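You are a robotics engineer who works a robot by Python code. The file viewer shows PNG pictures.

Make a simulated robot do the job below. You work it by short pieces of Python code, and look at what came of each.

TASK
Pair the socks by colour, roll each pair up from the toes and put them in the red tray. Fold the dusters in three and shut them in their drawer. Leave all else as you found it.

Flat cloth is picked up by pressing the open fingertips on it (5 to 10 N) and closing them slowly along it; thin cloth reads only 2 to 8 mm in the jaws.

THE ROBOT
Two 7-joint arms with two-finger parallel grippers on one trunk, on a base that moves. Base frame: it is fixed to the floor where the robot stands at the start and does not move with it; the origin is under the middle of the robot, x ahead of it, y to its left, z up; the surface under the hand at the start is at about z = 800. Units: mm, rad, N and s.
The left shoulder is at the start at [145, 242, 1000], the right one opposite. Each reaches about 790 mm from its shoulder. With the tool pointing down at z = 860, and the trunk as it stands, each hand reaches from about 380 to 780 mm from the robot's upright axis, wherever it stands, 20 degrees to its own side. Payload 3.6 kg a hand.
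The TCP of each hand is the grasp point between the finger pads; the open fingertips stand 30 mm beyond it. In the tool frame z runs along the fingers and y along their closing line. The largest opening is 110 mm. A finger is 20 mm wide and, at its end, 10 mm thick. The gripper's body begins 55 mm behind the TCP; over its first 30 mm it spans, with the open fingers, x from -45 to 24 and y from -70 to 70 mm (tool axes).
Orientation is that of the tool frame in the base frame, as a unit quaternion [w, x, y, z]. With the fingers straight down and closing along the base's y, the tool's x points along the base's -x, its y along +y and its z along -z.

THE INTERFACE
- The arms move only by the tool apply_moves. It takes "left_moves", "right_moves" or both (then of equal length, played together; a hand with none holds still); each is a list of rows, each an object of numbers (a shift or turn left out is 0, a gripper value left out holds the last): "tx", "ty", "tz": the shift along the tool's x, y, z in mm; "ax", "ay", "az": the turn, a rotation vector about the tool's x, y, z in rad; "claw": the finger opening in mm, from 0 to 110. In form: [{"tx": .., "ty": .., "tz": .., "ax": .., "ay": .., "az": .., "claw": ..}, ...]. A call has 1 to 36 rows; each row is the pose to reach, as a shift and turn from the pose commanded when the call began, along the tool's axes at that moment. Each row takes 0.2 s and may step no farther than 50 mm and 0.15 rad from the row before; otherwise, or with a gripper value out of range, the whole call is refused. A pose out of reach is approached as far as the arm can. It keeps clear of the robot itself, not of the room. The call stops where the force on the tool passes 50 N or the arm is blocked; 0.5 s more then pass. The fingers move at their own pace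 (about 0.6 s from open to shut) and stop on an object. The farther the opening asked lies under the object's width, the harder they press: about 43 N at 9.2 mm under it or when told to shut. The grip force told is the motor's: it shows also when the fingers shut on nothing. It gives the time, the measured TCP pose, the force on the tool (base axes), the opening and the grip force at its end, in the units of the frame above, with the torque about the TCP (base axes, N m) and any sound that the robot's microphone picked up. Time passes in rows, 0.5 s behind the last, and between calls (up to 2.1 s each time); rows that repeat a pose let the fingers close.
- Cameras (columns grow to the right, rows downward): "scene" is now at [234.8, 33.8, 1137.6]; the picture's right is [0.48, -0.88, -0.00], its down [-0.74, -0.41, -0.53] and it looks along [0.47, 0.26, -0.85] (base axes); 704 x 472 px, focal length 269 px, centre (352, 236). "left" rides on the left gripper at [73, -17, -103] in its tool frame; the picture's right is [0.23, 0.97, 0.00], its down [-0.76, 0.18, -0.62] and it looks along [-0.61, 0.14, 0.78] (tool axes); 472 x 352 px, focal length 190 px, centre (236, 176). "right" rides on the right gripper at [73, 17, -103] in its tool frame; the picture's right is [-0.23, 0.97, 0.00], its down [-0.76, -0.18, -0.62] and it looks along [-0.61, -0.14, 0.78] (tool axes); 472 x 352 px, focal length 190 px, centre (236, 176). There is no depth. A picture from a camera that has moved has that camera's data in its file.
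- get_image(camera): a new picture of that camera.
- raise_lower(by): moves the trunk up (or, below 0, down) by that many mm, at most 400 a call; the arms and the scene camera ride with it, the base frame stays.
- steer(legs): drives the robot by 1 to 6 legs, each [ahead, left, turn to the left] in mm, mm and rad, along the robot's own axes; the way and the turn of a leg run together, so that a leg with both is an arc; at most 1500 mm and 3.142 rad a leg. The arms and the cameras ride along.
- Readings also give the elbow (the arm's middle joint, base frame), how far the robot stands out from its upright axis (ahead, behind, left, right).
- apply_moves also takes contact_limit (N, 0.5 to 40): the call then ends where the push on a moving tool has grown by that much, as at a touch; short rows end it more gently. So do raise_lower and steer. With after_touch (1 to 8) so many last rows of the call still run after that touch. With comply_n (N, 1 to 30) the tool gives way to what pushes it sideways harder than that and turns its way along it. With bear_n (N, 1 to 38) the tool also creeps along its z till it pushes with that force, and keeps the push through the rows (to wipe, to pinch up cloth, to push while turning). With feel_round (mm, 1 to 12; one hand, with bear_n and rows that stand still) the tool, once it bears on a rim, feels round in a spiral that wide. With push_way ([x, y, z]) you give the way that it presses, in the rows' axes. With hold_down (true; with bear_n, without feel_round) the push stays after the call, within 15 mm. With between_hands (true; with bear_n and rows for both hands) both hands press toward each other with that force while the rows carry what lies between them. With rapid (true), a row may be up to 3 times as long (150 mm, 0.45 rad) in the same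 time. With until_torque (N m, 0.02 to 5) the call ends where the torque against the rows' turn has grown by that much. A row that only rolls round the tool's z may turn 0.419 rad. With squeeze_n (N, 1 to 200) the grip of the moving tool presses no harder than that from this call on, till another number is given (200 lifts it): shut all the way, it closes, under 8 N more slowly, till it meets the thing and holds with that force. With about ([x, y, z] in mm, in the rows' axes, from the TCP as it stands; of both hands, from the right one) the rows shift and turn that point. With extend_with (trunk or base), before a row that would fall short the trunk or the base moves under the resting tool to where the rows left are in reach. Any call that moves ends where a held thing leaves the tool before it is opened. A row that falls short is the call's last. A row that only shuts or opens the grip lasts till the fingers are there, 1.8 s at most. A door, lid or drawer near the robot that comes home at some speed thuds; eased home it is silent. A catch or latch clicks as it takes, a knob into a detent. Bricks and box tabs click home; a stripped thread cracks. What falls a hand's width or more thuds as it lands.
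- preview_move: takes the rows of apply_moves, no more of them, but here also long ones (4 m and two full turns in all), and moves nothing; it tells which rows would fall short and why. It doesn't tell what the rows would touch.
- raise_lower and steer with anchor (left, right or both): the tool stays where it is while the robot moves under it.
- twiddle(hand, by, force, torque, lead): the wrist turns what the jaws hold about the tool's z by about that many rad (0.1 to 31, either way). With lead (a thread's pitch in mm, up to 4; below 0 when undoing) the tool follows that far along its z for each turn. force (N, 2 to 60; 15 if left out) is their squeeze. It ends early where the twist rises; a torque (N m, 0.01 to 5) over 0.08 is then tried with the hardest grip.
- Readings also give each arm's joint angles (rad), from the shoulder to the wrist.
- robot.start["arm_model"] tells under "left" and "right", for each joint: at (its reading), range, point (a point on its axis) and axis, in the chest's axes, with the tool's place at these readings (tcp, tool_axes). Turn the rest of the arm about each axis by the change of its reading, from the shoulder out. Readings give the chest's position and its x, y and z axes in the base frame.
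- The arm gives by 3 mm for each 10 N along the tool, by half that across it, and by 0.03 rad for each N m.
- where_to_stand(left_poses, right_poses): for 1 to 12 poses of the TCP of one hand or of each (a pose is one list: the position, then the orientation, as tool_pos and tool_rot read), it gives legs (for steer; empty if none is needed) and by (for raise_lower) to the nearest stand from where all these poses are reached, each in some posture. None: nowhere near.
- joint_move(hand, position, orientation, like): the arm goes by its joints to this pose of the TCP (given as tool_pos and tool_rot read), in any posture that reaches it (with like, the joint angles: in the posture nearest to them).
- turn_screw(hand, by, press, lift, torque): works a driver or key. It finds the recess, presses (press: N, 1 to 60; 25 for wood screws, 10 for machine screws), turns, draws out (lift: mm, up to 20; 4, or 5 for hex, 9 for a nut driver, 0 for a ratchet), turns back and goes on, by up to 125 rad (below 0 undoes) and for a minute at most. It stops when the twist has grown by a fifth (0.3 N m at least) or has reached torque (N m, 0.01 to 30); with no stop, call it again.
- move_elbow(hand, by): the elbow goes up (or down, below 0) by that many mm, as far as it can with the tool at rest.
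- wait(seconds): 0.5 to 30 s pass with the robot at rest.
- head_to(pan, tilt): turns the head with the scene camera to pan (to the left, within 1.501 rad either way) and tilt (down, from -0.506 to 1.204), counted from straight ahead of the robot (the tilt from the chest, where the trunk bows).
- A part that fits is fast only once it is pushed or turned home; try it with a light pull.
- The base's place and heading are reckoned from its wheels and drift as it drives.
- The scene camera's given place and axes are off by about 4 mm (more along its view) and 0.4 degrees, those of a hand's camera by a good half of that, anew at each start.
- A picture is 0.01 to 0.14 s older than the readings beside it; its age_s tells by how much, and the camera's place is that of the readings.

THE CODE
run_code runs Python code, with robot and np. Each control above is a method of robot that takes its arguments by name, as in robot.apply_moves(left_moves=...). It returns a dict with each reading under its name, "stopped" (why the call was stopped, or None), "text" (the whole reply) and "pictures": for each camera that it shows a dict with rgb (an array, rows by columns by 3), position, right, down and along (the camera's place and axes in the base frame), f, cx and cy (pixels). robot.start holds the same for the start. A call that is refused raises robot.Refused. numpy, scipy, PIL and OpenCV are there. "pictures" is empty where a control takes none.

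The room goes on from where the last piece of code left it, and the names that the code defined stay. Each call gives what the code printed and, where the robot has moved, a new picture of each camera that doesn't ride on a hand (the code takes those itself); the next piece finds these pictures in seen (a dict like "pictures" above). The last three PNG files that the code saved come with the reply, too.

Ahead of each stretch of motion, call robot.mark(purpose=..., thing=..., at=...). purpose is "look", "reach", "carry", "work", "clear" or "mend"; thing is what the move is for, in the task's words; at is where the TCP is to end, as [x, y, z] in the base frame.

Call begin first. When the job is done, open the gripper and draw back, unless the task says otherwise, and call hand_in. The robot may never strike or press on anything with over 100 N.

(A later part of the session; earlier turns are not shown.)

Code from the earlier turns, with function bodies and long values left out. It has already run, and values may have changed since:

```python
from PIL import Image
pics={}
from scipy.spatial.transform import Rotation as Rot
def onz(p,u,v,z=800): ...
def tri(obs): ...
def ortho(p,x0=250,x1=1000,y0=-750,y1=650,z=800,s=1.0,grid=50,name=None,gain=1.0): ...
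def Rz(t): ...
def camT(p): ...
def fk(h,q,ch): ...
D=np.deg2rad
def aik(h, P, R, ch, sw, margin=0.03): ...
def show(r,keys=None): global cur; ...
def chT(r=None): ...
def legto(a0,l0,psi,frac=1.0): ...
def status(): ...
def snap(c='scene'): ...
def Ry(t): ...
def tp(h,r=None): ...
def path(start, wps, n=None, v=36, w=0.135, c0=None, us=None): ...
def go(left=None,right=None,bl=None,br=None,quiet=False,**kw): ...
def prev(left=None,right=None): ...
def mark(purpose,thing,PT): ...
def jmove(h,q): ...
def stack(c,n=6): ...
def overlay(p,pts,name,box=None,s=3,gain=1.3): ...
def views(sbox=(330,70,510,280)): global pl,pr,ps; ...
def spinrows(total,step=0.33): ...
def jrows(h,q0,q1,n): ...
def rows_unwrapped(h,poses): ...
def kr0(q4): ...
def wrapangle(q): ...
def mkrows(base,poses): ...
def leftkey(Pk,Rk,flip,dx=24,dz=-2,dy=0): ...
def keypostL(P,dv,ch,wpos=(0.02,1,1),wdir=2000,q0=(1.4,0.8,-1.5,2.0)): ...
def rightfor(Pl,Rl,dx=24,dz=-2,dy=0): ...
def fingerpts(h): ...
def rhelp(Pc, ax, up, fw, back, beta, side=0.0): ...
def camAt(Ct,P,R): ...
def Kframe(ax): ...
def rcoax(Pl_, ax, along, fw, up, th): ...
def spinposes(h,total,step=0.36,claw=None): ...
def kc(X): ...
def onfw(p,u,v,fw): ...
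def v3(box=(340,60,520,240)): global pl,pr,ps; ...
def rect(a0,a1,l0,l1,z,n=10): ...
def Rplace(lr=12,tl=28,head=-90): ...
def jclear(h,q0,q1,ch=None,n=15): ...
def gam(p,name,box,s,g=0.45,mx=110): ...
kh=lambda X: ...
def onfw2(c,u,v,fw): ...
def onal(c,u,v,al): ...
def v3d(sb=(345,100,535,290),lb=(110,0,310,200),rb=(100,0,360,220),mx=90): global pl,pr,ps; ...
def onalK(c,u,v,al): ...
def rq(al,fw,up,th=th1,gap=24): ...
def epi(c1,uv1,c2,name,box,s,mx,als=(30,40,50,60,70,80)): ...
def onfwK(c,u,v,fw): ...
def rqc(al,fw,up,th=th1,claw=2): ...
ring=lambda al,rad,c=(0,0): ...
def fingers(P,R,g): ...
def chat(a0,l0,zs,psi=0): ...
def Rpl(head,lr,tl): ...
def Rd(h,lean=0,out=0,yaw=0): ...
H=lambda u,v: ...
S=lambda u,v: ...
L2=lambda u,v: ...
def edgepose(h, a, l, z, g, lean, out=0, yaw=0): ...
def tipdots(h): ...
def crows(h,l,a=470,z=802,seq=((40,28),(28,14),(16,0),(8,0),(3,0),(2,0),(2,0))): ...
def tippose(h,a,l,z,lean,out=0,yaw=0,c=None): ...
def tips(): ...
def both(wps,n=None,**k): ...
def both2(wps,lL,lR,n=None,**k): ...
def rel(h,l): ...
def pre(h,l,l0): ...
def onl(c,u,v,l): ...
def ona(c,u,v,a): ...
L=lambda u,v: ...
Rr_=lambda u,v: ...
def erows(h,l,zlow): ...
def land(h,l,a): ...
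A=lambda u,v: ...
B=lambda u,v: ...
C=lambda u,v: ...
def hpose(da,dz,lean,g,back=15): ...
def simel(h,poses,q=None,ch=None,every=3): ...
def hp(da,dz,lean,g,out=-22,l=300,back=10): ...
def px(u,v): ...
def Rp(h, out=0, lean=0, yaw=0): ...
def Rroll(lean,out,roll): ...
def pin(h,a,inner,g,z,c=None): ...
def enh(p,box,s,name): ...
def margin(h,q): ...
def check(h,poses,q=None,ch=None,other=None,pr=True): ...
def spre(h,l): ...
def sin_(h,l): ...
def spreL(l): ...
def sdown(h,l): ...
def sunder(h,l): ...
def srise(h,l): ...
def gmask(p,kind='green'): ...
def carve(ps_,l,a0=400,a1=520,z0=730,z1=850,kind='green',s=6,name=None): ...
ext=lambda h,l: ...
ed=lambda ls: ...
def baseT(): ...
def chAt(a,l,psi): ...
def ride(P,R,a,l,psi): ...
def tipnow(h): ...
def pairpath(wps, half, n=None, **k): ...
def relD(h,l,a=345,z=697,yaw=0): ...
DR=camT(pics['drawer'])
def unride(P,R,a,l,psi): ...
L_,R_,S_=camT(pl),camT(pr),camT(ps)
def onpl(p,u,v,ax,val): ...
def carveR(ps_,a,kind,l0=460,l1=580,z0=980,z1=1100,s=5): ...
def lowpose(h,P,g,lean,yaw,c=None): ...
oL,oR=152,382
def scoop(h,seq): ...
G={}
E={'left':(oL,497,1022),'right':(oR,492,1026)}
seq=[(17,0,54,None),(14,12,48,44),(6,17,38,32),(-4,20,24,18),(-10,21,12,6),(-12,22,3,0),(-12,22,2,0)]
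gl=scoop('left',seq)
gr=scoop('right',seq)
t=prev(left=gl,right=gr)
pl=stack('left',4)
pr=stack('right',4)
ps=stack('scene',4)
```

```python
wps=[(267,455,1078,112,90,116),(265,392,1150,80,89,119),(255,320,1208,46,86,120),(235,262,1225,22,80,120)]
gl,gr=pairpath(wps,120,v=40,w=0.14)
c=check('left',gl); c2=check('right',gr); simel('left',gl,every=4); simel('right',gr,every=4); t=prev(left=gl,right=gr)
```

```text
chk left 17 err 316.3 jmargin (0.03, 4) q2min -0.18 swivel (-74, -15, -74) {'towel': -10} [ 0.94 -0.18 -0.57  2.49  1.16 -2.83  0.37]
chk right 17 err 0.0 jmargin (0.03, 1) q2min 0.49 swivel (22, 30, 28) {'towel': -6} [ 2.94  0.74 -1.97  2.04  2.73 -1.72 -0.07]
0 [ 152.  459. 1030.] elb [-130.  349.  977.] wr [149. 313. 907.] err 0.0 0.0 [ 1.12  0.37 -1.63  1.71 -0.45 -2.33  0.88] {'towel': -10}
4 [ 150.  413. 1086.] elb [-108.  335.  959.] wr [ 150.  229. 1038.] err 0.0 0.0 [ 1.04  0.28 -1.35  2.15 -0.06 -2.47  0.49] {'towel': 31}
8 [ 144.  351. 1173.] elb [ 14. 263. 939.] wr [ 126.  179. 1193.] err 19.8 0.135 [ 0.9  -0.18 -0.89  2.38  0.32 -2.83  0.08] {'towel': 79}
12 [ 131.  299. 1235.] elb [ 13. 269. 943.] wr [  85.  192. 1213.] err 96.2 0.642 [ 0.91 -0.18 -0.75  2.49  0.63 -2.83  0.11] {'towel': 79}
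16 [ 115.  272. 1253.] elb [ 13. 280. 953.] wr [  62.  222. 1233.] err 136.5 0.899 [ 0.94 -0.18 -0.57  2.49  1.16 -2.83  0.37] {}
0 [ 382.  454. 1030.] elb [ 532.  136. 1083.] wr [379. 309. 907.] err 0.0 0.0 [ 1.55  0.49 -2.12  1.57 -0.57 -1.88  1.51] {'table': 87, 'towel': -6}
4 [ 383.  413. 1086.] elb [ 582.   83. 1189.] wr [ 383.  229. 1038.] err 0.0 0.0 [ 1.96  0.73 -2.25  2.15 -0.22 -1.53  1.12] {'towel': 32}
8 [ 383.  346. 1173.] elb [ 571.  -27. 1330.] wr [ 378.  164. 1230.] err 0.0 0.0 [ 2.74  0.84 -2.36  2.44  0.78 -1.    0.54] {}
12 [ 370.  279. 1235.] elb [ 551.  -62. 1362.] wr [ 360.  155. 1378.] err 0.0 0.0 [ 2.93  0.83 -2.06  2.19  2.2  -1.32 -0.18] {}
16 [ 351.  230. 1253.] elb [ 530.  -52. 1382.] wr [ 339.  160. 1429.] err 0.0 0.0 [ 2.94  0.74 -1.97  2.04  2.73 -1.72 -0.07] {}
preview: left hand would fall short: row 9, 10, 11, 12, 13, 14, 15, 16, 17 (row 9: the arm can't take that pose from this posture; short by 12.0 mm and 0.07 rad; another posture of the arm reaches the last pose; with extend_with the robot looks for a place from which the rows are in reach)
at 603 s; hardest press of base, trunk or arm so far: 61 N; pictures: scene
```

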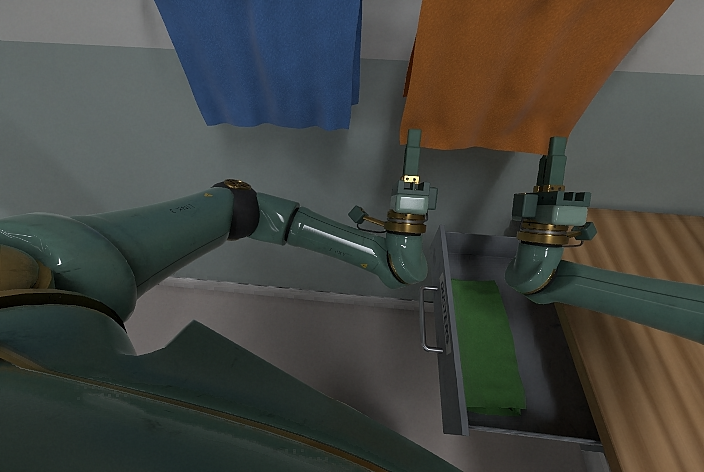

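```python
wps=[(267,468,1075,105,90,116),(267,452,1130,65,90,119),(264,415,1185,34,88,120),(250,340,1215,20,83,120),(232,280,1215,16,78,120)]
gl,gr=pairpath(wps,120,v=40,w=0.14)
c=check('left',gl); c2=check('right',gr); simel('left',gl,every=3); simel('right',gr,every=3); t=prev(left=gl,right=gr)
```

```text
chk left 22 err 314.4 jmargin (0.02, 6) q2min -0.23 swivel (-81, -15, -81) {'towel': -12, 'rail': 30} [ 0.86 -0.23 -0.51  2.48  1.09 -2.84  0.22]
chk right 22 err 0.0 jmargin (0.02, 1) q2min 0.43 swivel (22, 50, 35) {'towel': -7, 'rail': 52} [ 2.94  0.63 -2.07  1.94  2.81 -1.7  -0.13]
0 [ 152.  460. 1028.] elb [-130.  349.  977.] wr [149. 316. 905.] err 0.0 0.0 [ 1.12  0.37 -1.64  1.7  -0.45 -2.32  0.89] {'towel': -12}
3 [ 151.  448. 1047.] elb [-131.  348.  975.] wr [150. 279. 960.] err 0.0 0.0 [ 1.1   0.37 -1.54  1.92 -0.26 -2.34  0.71] {'towel': -2}
6 [ 150.  435. 1083.] elb [-105.  333.  958.] wr [ 150.  246. 1063.] err 0.0 0.0 [ 1.02  0.27 -1.23  2.15  0.09 -2.45  0.45] {'towel': 10}
9 [ 149.  428. 1124.] elb [-18. 290. 942.] wr [ 149.  245. 1175.] err 0.0 0.0 [ 0.93 -0.06 -0.81  2.2   0.42 -2.72  0.19] {'towel': 17, 'rail': 83}
12 [ 147.  419. 1169.] elb [ 27. 278. 962.] wr [ 131.  272. 1232.] err 30.2 0.22 [ 0.97 -0.23 -0.56  2.18  0.63 -2.84  0.09] {'towel': 4, 'rail': 56}
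15 [ 143.  397. 1216.] elb [ 30. 295. 984.] wr [ 113.  298. 1261.] err 77.7 0.546 [ 1.06 -0.23 -0.44  2.14  0.88 -2.84  0.13] {'towel': -11, 'rail': 31}
18 [ 125.  329. 1244.] elb [ 25. 282. 966.] wr [  79.  265. 1250.] err 120.1 0.844 [ 0.98 -0.23 -0.44  2.33  1.11 -2.84  0.25] {'towel': 40, 'rail': 60}
21 [ 113.  297. 1244.] elb [ 18. 258. 939.] wr [  58.  233. 1224.] err 130.9 0.917 [ 0.86 -0.23 -0.51  2.48  1.09 -2.84  0.22] {'towel': 76}
0 [ 382.  456. 1028.] elb [ 530.  137. 1080.] wr [379. 311. 905.] err 0.0 0.0 [ 1.54  0.48 -2.12  1.56 -0.57 -1.89  1.52] {'table': 85, 'towel': -7}
3 [ 382.  447. 1047.] elb [ 556.  121. 1130.] wr [381. 278. 961.] err 0.0 0.0 [ 1.72  0.59 -2.2   1.83 -0.44 -1.7   1.34] {'towel': 0}
6 [ 384.  435. 1083.] elb [ 574.   88. 1215.] wr [ 384.  246. 1064.] err 0.0 0.0 [ 2.06  0.69 -2.27  2.12 -0.08 -1.36  1.05] {'towel': 10}
9 [ 385.  428. 1124.] elb [ 551.   53. 1314.] wr [ 385.  245. 1175.] err 0.0 0.0 [ 2.48  0.65 -2.38  2.17  0.45 -0.92  0.73] {'towel': 17, 'rail': 83}
12 [ 386.  418. 1169.] elb [ 494.   21. 1392.] wr [ 385.  267. 1285.] err 0.0 0.0 [ 2.81  0.49 -2.49  1.99  1.52 -0.54 -0.17] {'towel': 30, 'rail': 55}
15 [ 382.  387. 1216.] elb [ 477.   17. 1406.] wr [ 378.  288. 1378.] err 0.0 0.0 [ 2.86  0.44 -2.37  1.73  2.5  -1.07 -0.71] {'towel': 66, 'rail': 67}
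18 [ 362.  293. 1244.] elb [ 498.  -15. 1402.] wr [ 353.  234. 1424.] err 0.0 0.0 [ 2.91  0.57 -2.16  1.82  2.75 -1.59 -0.34] {}
21 [ 348.  247. 1244.] elb [ 509.  -35. 1398.] wr [ 337.  196. 1427.] err 0.0 0.0 [ 2.94  0.63 -2.07  1.94  2.81 -1.7  -0.13] {}
preview: left hand would fall short: row 13, 14, 15, 16, 17, 18, 19, 20, 21, 22 (row 13: joint 2, 6 at its end (1 is at the shoulder); short by 19.0 mm and 0.14 rad; another posture of the arm reaches the last pose; with extend_with the robot looks for a place from which the rows are in reach)
at 603 s; hardest press of base, trunk or arm so far: 61 N; pictures: scene
```

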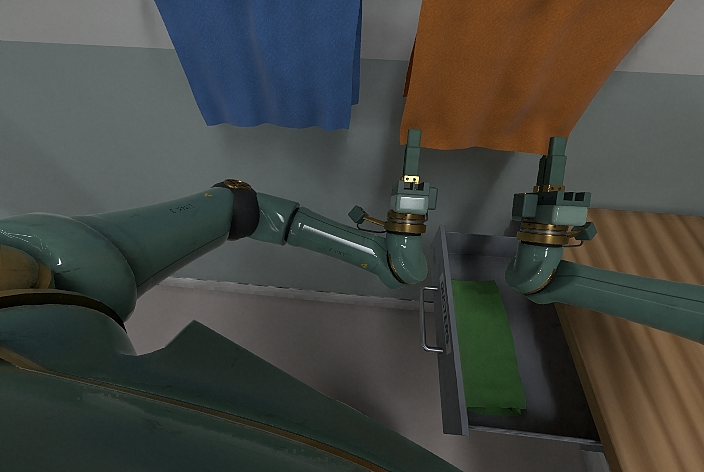

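```python
ch=chT()
for h,g in (('left',gl),('right',gr)):
    for sw in (-10,0,10,20,30):
        qs=[q for q in aik(h,*tp(h),ch,D(sw)) if q[5]<0]
        if qs:
            print(h,sw,fk(h,qs[0],ch)[2][3].round(),end=' '); check(h,g,q=qs[0])
P,R,_=tippose('left',0,0,0,0)
for h,sg in (('left',1),('right',-1)):
    a0,l0,p0=baseT(); t_=np.array([a0,l0,0])+Rz(p0)@[387,sg*120,1190]
    P,R,_=tippose(h,*t_,24,0,np.degrees(p0))
    print(h,[(sw,margin(h,q)) for sw in range(-30,45,10) for q in aik(h,P,R,ch,D(sw)) if q[5]<0])
```

```text
left -10 [-120.  356.  988.] chk left 22 err 314.8 jmargin (0.02, 4) q2min -0.23 swivel (-81, -10, -81) {'towel': -12, 'rail': 30} [ 0.85 -0.23 -0.52  2.49  1.04 -2.83  0.19]
left 0 [-106.  371. 1016.] chk left 22 err 314.5 jmargin (0.03, 4) q2min -0.23 swivel (-81, 0, -81) {'towel': -12, 'rail': 30} [ 0.86 -0.23 -0.51  2.49  1.07 -2.84  0.21]
right -10 [528.  84. 992.] chk right 22 err 0.0 jmargin (0.08, 5) q2min 0.57 swivel (-10, 20, 20) {'towel': -7, 'rail': 52} [ 2.69  0.7  -1.76  1.94  2.78 -1.95  0.12]
right 0 [ 534.  101. 1020.] chk right 22 err 0.0 jmargin (0.06, 5) q2min 0.57 swivel (0, 31, 31) {'towel': -7, 'rail': 52} [ 2.88  0.66 -1.98  1.94  2.8  -1.77 -0.06]
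right 10 [ 534.  118. 1047.] chk right 22 err 0.0 jmargin (0.03, 1) q2min 0.51 swivel (10, 41, 35) {'towel': -7, 'rail': 52} [ 2.94  0.64 -2.07  1.94  2.81 -1.7  -0.12]
right 20 [ 528.  136. 1073.] chk right 22 err 0.0 jmargin (0.02, 3) q2min 0.43 swivel (20, 52, 35) {'towel': -7, 'rail': 52} [ 2.94  0.64 -2.06  1.94  2.81 -1.71 -0.12]
right 30 [ 517.  154. 1098.] chk right 22 err 0.0 jmargin (0.02, 3) q2min 0.42 swivel (30, 52, 35) {'towel': -7, 'rail': 52} [ 2.94  0.64 -2.06  1.94  2.81 -1.71 -0.12]
left [(0, (0.05, 5)), (10, (0.17, 5)), (10, (0.05, 2)), (20, (0.23, 5)), (20, (0.07, 2)), (30, (0.23, 1)), (30, (0.05, 2)), (40, (0.06, 1))]
right [(0, (0.05, 5)), (10, (0.17, 5)), (10, (0.04, 2)), (20, (0.24, 5)), (20, (0.06, 2)), (30, (0.23, 1)), (30, (0.05, 2)), (40, (0.06, 1))]
at 603 s; hardest press of base, trunk or arm so far: 61 N; pictures: none, as the robot has not moved
```

```python
def twist(h,g,yaw=0,out=0,prof=None):
    o=[]; n=len(g)
    for i,(P,R,c) in enumerate(g):
        s=(i+1)/n; k=np.interp(s,[0,0.3,0.7,1],prof or [0,1,1,0.4]); t_=P+30*R[:,2]
        R2=Rz(D(yaw*k))@R@Ry(D(out*k)); o.append((t_-30*R2[:,2],R2,c))
    return o
gl,gr=pairpath(wps,120,n=26)
for yaw in (0,-15,-30):
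    for out in (-25,0,25):
        print(yaw,out,end=' '); check('left',twist('left',gl,yaw,out))
for yaw in (0,-15,15):
    for out in (-20,0,20):
        print(yaw,out,end=' '); check('right',twist('right',gr,yaw,out))
```

```text
0 -25 chk left 26 err 0.0 jmargin (0.04, 5) q2min 0.4 swivel (-27, 1, 1) {'towel': -12, 'rail': 17} [ 2.26  0.53 -1.15  2.01  2.82 -2.3   1.01]
0 0 chk left 26 err 315.4 jmargin (0.04, 6) q2min -0.21 swivel (-80, -15, -80) {'towel': -12, 'rail': 29} [ 0.9  -0.21 -0.47  2.46  1.21 -2.83  0.3 ]
0 25 chk left 26 err 313.0 jmargin (0.06, 6) q2min -0.31 swivel (-78, -18, -78) {'towel': -14, 'rail': 26} [ 0.76 -0.31 -0.76  2.41  0.21 -2.81 -0.34]
-15 -25 chk left 26 err 0.0 jmargin (0.02, 4) q2min 0.42 swivel (-10, 25, 25) {'towel': -12, 'rail': 41} [ 2.67  0.61 -1.64  2.01  2.75 -1.77  0.42]
-15 0 chk left 26 err 315.4 jmargin (0.04, 4) q2min -0.08 swivel (-74, -13, -74) {'towel': -12, 'rail': 26} [ 0.95 -0.08 -0.47  2.47  1.31 -2.72  0.25]
-15 25 chk left 26 err 314.8 jmargin (0.02, 4) q2min -0.28 swivel (-80, -17, -80) {'towel': -12, 'rail': 30} [ 0.76 -0.28 -0.7   2.49  0.38 -2.8  -0.4 ]
-30 -25 chk left 26 err 0.0 jmargin (0.03, 1) q2min 0.44 swivel (-9, 40, 39) {'towel': -12, 'rail': 20} [ 2.93  0.58 -1.95  2.    2.83 -1.51  0.03]
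-30 0 chk left 26 err 0.0 jmargin (0.02, 5) q2min 0.4 swivel (-12, 19, 19) {'towel': -12, 'rail': 22} [ 2.51  0.5  -1.45  1.94  2.84 -2.13  0.62]
-30 25 chk left 26 err 305.1 jmargin (0.03, 4) q2min -0.34 swivel (-82, -15, -82) {'towel': -12, 'rail': 33} [ 0.72 -0.34 -0.73  2.48  0.21 -2.72 -0.6 ]
0 -20 chk right 26 err 333.7 jmargin (0.02, 3) q2min 0.49 swivel (24, 43, 43) {'table': 78, 'towel': -7, 'rail': 63} [ 2.69  0.63 -2.55  2.21  1.03 -0.12  0.01]
0 0 chk right 26 err 0.0 jmargin (0.02, 3) q2min 0.43 swivel (21, 53, 35) {'towel': -7, 'rail': 52} [ 2.94  0.64 -2.07  1.94  2.81 -1.71 -0.12]
0 20 chk right 26 err 0.0 jmargin (0.05, 5) q2min 0.47 swivel (7, 23, 23) {'towel': -7, 'rail': 52} [ 2.66  0.62 -1.71  1.93  2.82 -2.12  0.29]
-15 -20 chk right 26 err 0.0 jmargin (0.02, 3) q2min 0.48 swivel (23, 46, 29) {'towel': -7, 'rail': 52} [ 2.93  0.71 -2.06  1.96  2.8  -1.63 -0.09]
-15 0 chk right 26 err 0.0 jmargin (0.07, 5) q2min 0.47 swivel (13, 24, 24) {'towel': -7, 'rail': 52} [ 2.74  0.68 -1.81  1.94  2.79 -1.92  0.2 ]
-15 20 chk right 26 err 0.0 jmargin (0.02, 5) q2min 0.3 swivel (-29, 23, 23) {'towel': -7, 'rail': 49} [ 2.65  0.6  -1.7   1.91  2.84 -2.17  0.42]
15 -20 chk right 26 err 344.8 jmargin (0.03, 3) q2min 0.49 swivel (25, 42, 39) {'table': 73, 'towel': -7, 'rail': 63} [ 2.59  0.69 -2.54  2.12 -1.56  0.05  2.58]
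15 0 chk right 26 err 0.0 jmargin (0.02, 3) q2min 0.48 swivel (22, 44, 33) {'towel': -7, 'rail': 52} [ 2.93  0.66 -2.05  1.94  2.81 -1.7  -0.23]
15 20 chk right 26 err 0.0 jmargin (0.03, 1) q2min 0.35 swivel (20, 54, 39) {'towel': -7, 'rail': 52} [ 2.94  0.57 -2.05  1.94  2.8  -1.77 -0.14]
at 603 s; hardest press of base, trunk or arm so far: 61 N; pictures: none, as the robot has not moved
```

```python
wps=[(267,468,1075,105,90,116),(267,452,1128,66,90,118),(264,418,1175,38,88,119),(250,345,1198,27,82,119),(232,285,1198,24,76,119)]
gl0,gr0=pairpath(wps,119,n=26)
gl=twist('left',gl0,-22,-16,prof=[0,1,0.8,0.0]); gr=twist('right',gr0,-9,9,prof=[0,1,0.8,0.0])
c=check('left',gl); c2=check('right',gr); simel('left',gl,every=4); simel('right',gr,every=4)
for h,g in (('left',gl),('right',gr)):
    RR=[tp(h)[1]]+[x[1] for x in g]; PP=np.array([tp(h)[0]]+[x[0] for x in g]); print(max(Rot.from_matrix(RR[i].T@RR[i+1]).magnitude() for i in range(len(g))),np.linalg.norm(np.diff(PP,axis=0),axis=1).max())
t=prev(left=gl,right=gr)
```

```text
chk left 26 err 0.0 jmargin (0.03, 4) q2min 0.42 swivel (-11, 29, 29) {'towel': -12, 'rail': 32} [ 2.62  0.49 -1.58  2.05  2.67 -1.98  0.75]
chk right 26 err 0.0 jmargin (0.27, 5) q2min 0.47 swivel (10, 20, 18) {'towel': -7, 'rail': 55} [ 2.65  0.76 -1.69  2.1   2.59 -1.87  0.24]
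0 [ 150.  461. 1028.] elb [-142.  356.  987.] wr [133. 318. 903.] err 0.0 0.0 [ 1.16  0.42 -1.69  1.74 -0.47 -2.27  0.9 ] {'towel': -12}
4 [ 140.  450. 1049.] elb [-200.  378. 1047.] wr [ 65. 296. 965.] err 0.0 0.0 [ 1.36  0.63 -1.84  2.12 -0.34 -1.98  0.8 ] {'towel': -2}
8 [ 132.  440. 1088.] elb [-252.  381. 1127.] wr [  18.  288. 1077.] err 0.0 0.0 [ 1.66  0.83 -1.81  2.44  0.13 -1.63  0.63] {'towel': 8, 'rail': 65}
12 [ 133.  431. 1132.] elb [-242.  385. 1184.] wr [  30.  284. 1195.] err 0.0 0.0 [ 1.86  0.8  -1.52  2.46  1.02 -1.72  0.54] {'towel': 17, 'rail': 35}
16 [ 133.  418. 1181.] elb [-227.  375. 1253.] wr [  49.  306. 1309.] err 0.0 0.0 [ 2.13  0.73 -1.41  2.21  1.8  -1.74  0.43] {'towel': 35, 'rail': 42}
20 [ 126.  358. 1224.] elb [-202.  347. 1324.] wr [  72.  283. 1390.] err 0.0 0.0 [ 2.4   0.6  -1.47  2.03  2.41 -1.9   0.52] {}
24 [ 114.  307. 1225.] elb [-188.  316. 1367.] wr [  88.  234. 1399.] err 0.0 0.0 [ 2.58  0.51 -1.55  2.06  2.64 -1.96  0.71] {}
25 [ 114.  302. 1225.] elb [-182.  309. 1376.] wr [  95.  227. 1399.] err 0.0 0.0 [ 2.62  0.49 -1.58  2.05  2.67 -1.98  0.75] {}
0 [ 381.  456. 1028.] elb [ 526.  139. 1075.] wr [371. 313. 903.] err 0.0 0.0 [ 1.52  0.47 -2.09  1.55 -0.55 -1.91  1.5 ] {'table': 89, 'towel': -7}
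4 [ 377.  447. 1049.] elb [ 544.  129. 1103.] wr [340. 280. 965.] err 0.0 0.0 [ 1.61  0.54 -2.03  1.85 -0.25 -1.85  1.19] {'towel': 0}
8 [ 375.  435. 1088.] elb [ 560.  117. 1153.] wr [ 317.  254. 1077.] err 0.0 0.0 [ 1.77  0.62 -1.87  2.13  0.34 -1.79  0.83] {'towel': 10}
12 [ 377.  427. 1132.] elb [ 565.   97. 1225.] wr [ 325.  256. 1196.] err 0.0 0.0 [ 2.04  0.67 -1.75  2.15  1.   -1.61  0.48] {'towel': 19, 'rail': 77}
16 [ 377.  410. 1181.] elb [ 547.   86. 1288.] wr [ 333.  280. 1312.] err 0.0 0.0 [ 2.27  0.62 -1.68  1.92  1.75 -1.64  0.11] {'towel': 40, 'rail': 55}
20 [ 365.  328. 1224.] elb [ 538.   47. 1337.] wr [ 332.  244. 1391.] err 0.0 0.0 [ 2.51  0.64 -1.7   1.88  2.38 -1.87  0.11] {}
24 [ 346.  252. 1225.] elb [ 549.    2. 1348.] wr [ 324.  178. 1399.] err 0.0 0.0 [ 2.64  0.74 -1.7   2.08  2.58 -1.87  0.24] {}
25 [ 345.  244. 1225.] elb [ 552.   -3. 1346.] wr [ 326.  169. 1399.] err 0.0 0.0 [ 2.65  0.76 -1.69  2.1   2.59 -1.87  0.24] {}
0.1308376347772337 24.839547668511134
0.10847541130939455 34.55984473431825
preview: every row is in reach
at 603 s; hardest press of base, trunk or arm so far: 61 N; pictures: scene
```

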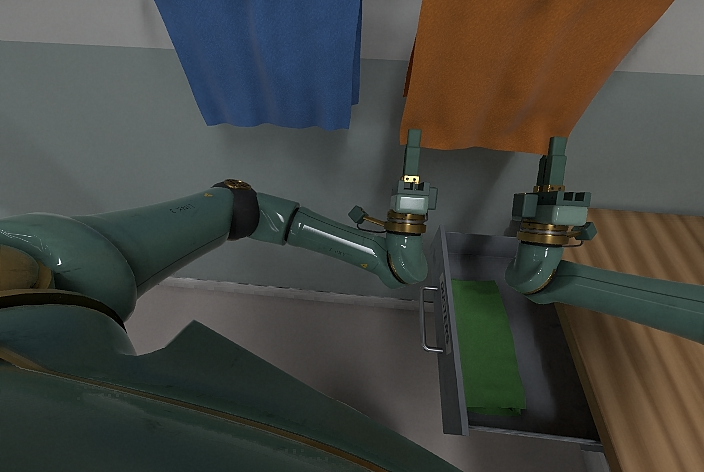

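```python
mark('carry','orange duster',gl[-1][0])
r=go(left=gl,right=gr,squeeze_n=20); status()
pl=stack('left',3); pr=stack('right',3)
overlay(pl,[],'hl.png',s=2,gain=1.5); overlay(pr,[],'hr.png',s=2,gain=1.4)
```

```text
t 608.6 stopped: None
left T [ 113.6  302.3 1226.7] F [ 0.8 -0.1  0.1] gap 2.6 grip 22.9 q [ 2.66  0.49 -1.62  2.05  2.67 -1.93  0.7 ] elb [-185.  300. 1383.]
right T [ 344.5  243.6 1225.1] F [-0.4  0.9 -0.3] gap 1.9 grip 21.4 q [ 2.65  0.76 -1.69  2.11  2.59 -1.87  0.25] elb [ 552.   -3. 1347.]
["left joints allow a turn about the tool's z of: [4.189, -2.618]", "right joints allow a turn about the tool's z of: [2.967, -3.84]", 'hardest press of base, trunk or arm so far: 61 N', 'stops so far: 1']
left swivel 32 {'shelf': 609, 'tray': 606, 'brL': 721, 'brR': 811, 'wallL': 239, 'wallB': 825, 'table': 577, 'towel': 154, 'rail': 154, 'drawer': 444, 'handle': 496, 'dsideR': 488, 'dsideL': 486}
right swivel 18 {'shelf': 233, 'tray': 206, 'brL': 416, 'brR': 345, 'wallL': 315, 'wallB': 378, 'table': 324, 'towel': 208, 'rail': 208, 'drawer': 357, 'handle': 484, 'dsideR': 364, 'dsideL': 489}
gap 118 base [ 61. -71.   0.] 1.21
at 610 s; hardest press of base, trunk or arm so far: 61 N; pictures: scene, hl.png, hr.png
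```

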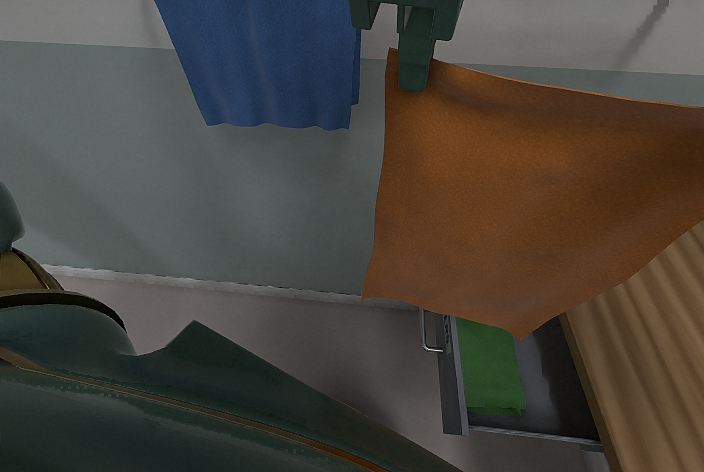

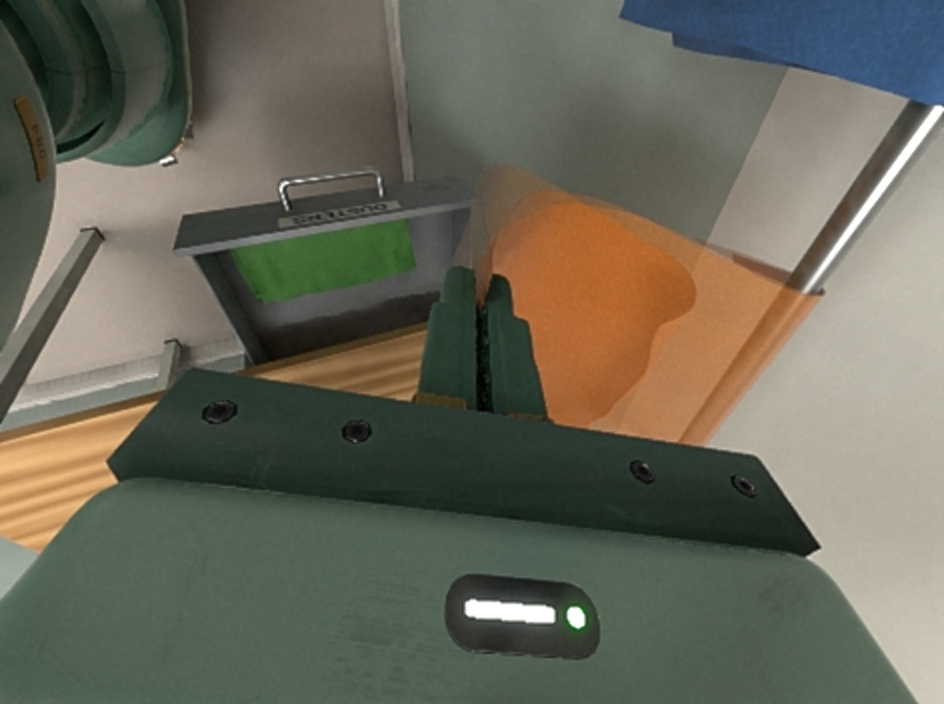

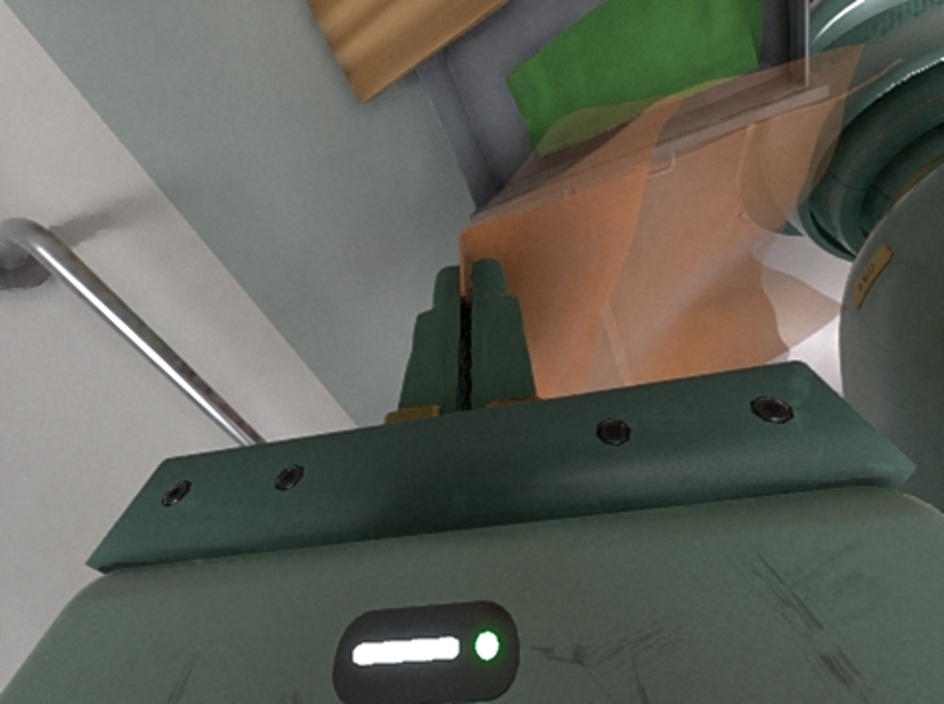

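```python
home=(58,-70,0.0)
mark('carry','orange duster',ride(*tp('left'),*home)[0])
r=robot.steer(legs=[legto(*home)]); show(r); status()
print(tipnow('left').round(1),tipnow('right').round(1))
pl=snap('left'); pr=snap('right'); ps=snap('scene')
overlay(pl,[],'hl.png',s=2,gain=1.5); overlay(pr,[],'hr.png',s=2,gain=1.4)
```

```text
t 613.5 stopped: None
left T [ 423.9   24.3 1226.5] F [-0.  -0.9  0. ] gap 2.6 grip 22.7 q [ 2.66  0.49 -1.62  2.05  2.67 -1.93  0.7 ] elb [ 308.  300. 1383.]
right T [ 457.2 -211.4 1225.1] F [1.1 0.7 0. ] gap 1.9 grip 21.3 q [ 2.65  0.75 -1.69  2.11  2.59 -1.87  0.25] elb [ 307. -497. 1347.]
['hardest press of base, trunk or arm so far: 61 N', 'stops so far: 1']
left swivel 31 {'shelf': 313, 'tray': 314, 'brL': 492, 'brR': 451, 'wallL': 238, 'wallB': 526, 'table': 428, 'towel': 163, 'rail': 163, 'drawer': 338, 'handle': 395, 'dsideR': 348, 'dsideL': 458}
right swivel 19 {'shelf': 283, 'tray': 294, 'brL': 620, 'brR': 396, 'wallL': 754, 'wallB': 493, 'table': 419, 'towel': 636, 'rail': 636, 'drawer': 504, 'handle': 642, 'dsideR': 513, 'dsideL': 820}
gap 118 base [ 58. -68.   0.] 0.028
[ 436.    26.  1199.1] [ 469.3 -209.8 1197.7]
at 614 s; hardest press of base, trunk or arm so far: 61 N; pictures: scene, hl.png, hr.png
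```

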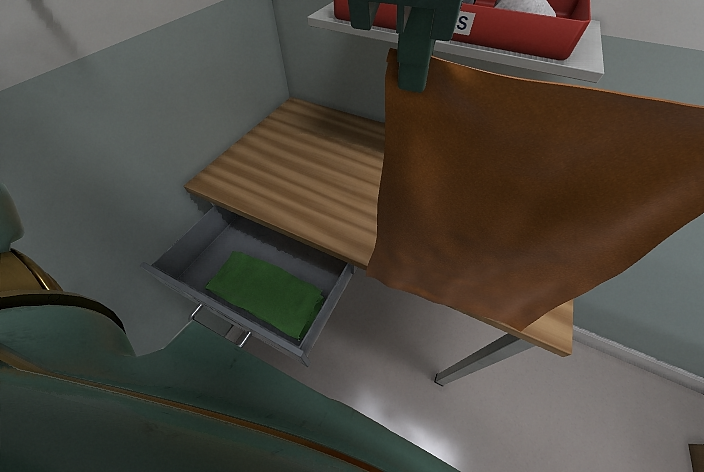

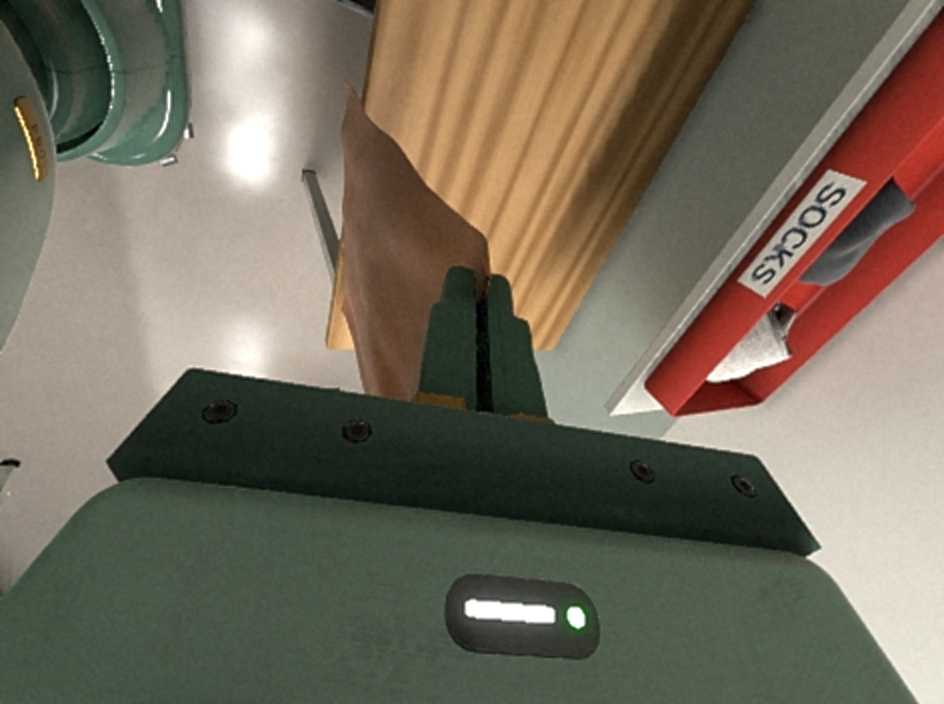

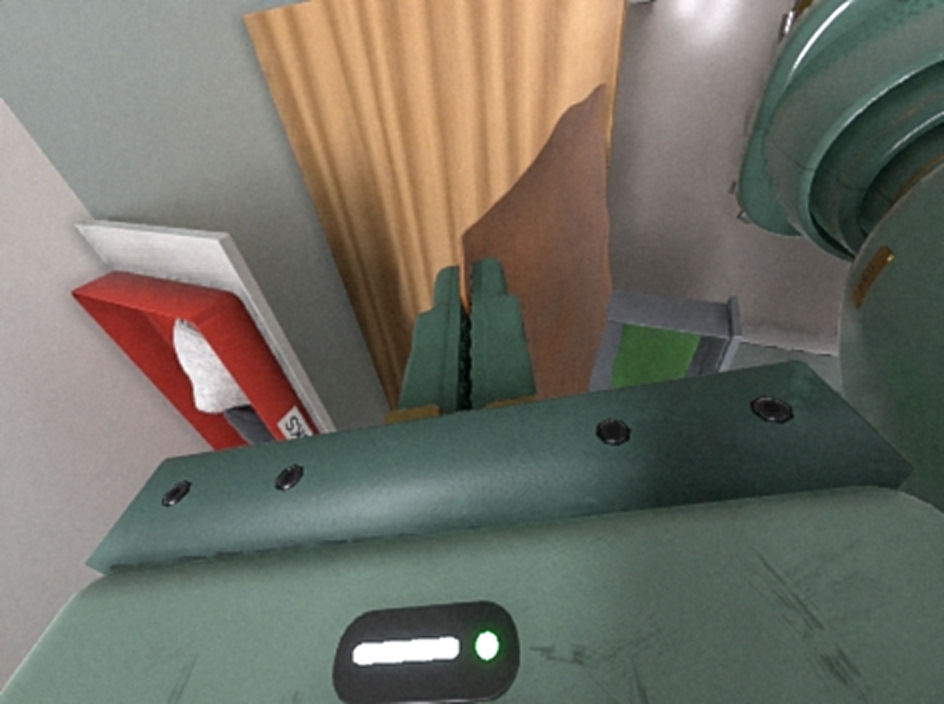

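```python
pl=stack('left',3); pr=stack('right',3); ps=stack('scene',3)
L_,R_,S_=camT(pl),camT(pr),camT(ps)
overlay(pl,[],'hl.png',box=(130,0,290,200),s=5,gain=1.5); overlay(pr,[],'hr.png',box=(200,0,360,200),s=5,gain=1.4); overlay(ps,[],'s0.png',box=(340,240,590,370),s=5,gain=1.5)
print('table edge L',onz(L_,377/2,2/2,802).round(),onz(L_,328/2,348/2,802).round(),'R',onz(R_,623/2,3/2,802).round(),'S',onz(S_,185,187,802).round(),onz(S_,570,352,802).round())
print('old S', onz(DR,178,189,802).round(),onz(DR,566,347,802).round())
```

```text
table edge L [472. 119. 802.] [ 488. -329.  802.] R [ 476. -284.  802.] S [471. 591. 802.] [ 485. -320.  802.]
old S [477. 587. 802.] [ 484. -326.  802.]
at 616 s; hardest press of base, trunk or arm so far: 61 N; pictures: hl.png, hr.png, s0.png
```

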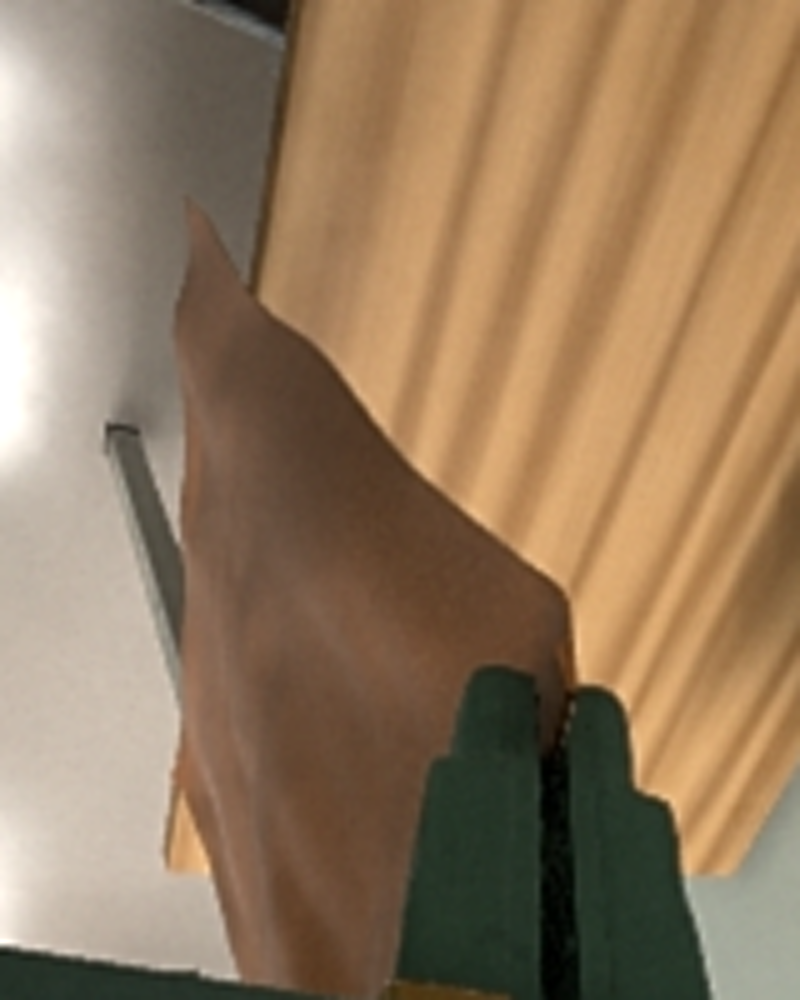

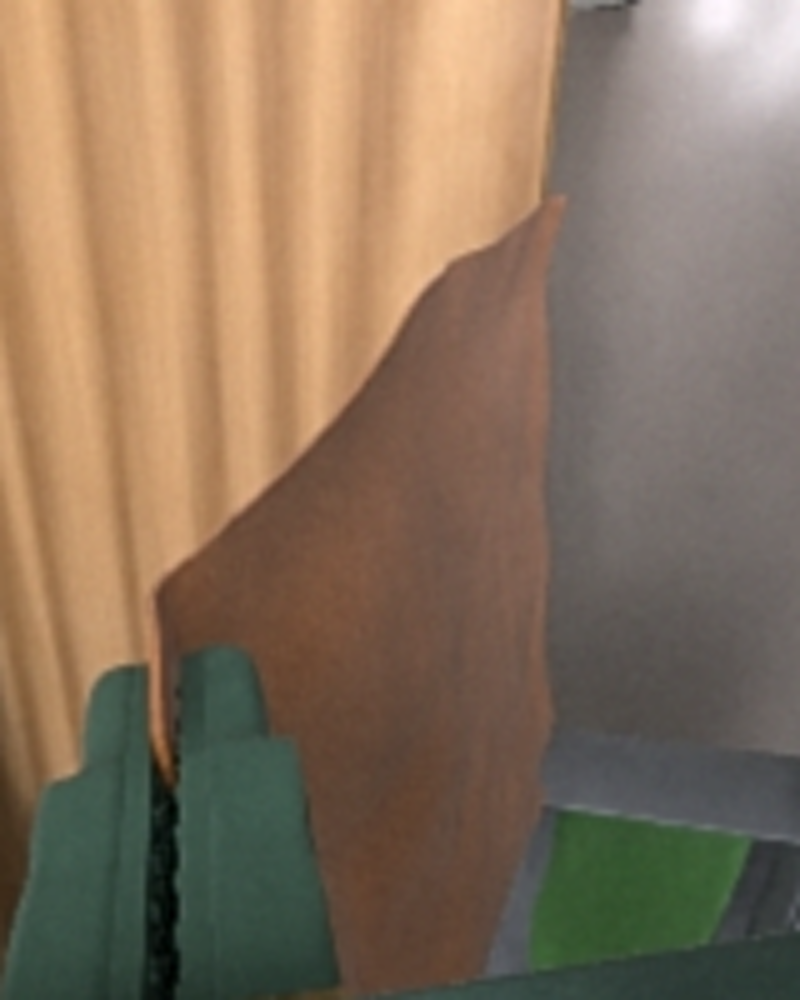

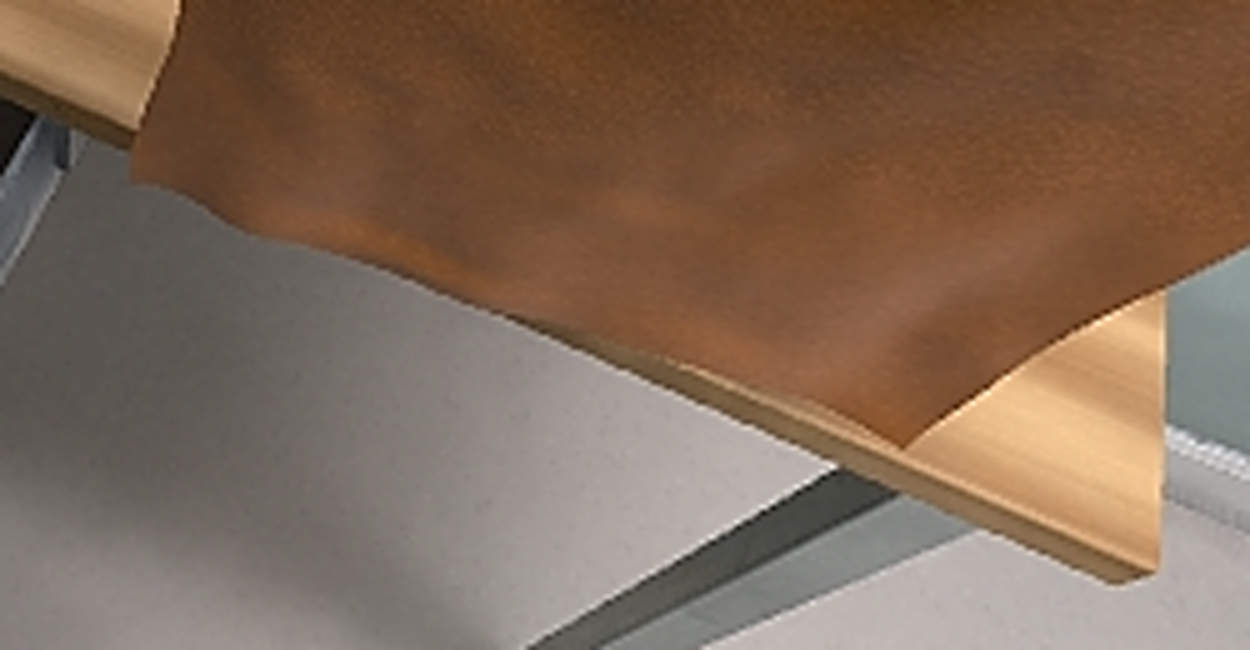

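```python
print(tri([(L_,130+188/5,196/5),(S_,340+131/5,240+181/5)]),tri([(R_,200+565/5,197/5),(S_,340+903/5,240+447/5)]))
cc=-71; hf=120
lay1=[(436,cc,1165,23,0),(440,cc,1112,18,0),(505,cc,1020,20,0),(600,cc,915,35,0),(690,cc,875,46,0),(755,cc,868,50,0)]
gl,gr=pairpath(lay1,hf,v=34,w=0.12)
c=check('left',gl); c2=check('right',gr); t=prev(left=gl,right=gr)
print([ (x[0]+30*x[1][:,2]).round().tolist() for x in gr[:6]])
```

```text
(array([434.22174313,  48.20012914, 847.44309544]), [1.9559184968876002, 1.9559184968875982]) (array([ 463.61352252, -226.12505931,  837.43437459]), [4.211875792869714, 4.211875792869866])
chk left 20 err 0.0 jmargin (0.21, 5) q2min 0.38 swivel (7, 29, 8) {'table': 70} [ 1.59  0.38 -1.8   1.43  0.84 -1.15  0.23]
chk right 20 err 0.0 jmargin (0.21, 4) q2min 0.44 swivel (17, 28, 18) {'table': 70} [ 1.71  0.44 -1.99  1.51  0.86 -1.1   0.38]
preview: every row is in reach
[[462.0, -206.0, 1195.0], [449.0, -199.0, 1187.0], [438.0, -192.0, 1173.0], [437.0, -191.0, 1150.0], [439.0, -191.0, 1116.0], [449.0, -191.0, 1088.0]]
at 616 s; hardest press of base, trunk or arm so far: 61 N; pictures: scene
```

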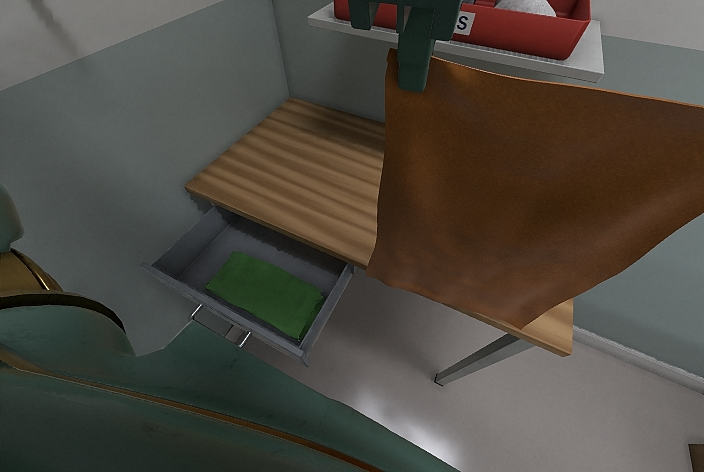

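```python
mark('work','orange duster',gl[-1][0])
r=go(left=gl,right=gr)
pl=stack('left',3); pr=stack('right',3); ps=stack('scene',3)
ortho(camT(ps),400,820,-260,130,803,2.6,20,gain=1.3,name='o2.png')
overlay(pl,[],'hl.png',s=2,gain=1.5); overlay(pr,[],'hr.png',s=2,gain=1.4)
```

```text
t 620.7 stopped: None
left T [732.   49.5 887.4] F [-0.6 -1.2  0.3] gap 2.6 grip 22.6 q [ 1.6   0.38 -1.82  1.44  0.85 -1.15  0.24] elb [ 427.  272. 1103.]
right T [ 731.8 -191.4  887.5] F [1.3 1.2 0.1] gap 1.9 grip 21.5 q [ 1.71  0.44 -2.    1.52  0.86 -1.11  0.39] elb [ 442. -411. 1133.]
["left joints allow a turn about the tool's z of: [3.665, -4.014]", "right joints allow a turn about the tool's z of: [4.014, -3.665]", 'hardest press of base, trunk or arm so far: 61 N', 'stops so far: 1']
at 621 s; hardest press of base, trunk or arm so far: 61 N; pictures: scene, o2.png, hl.png, hr.png
```

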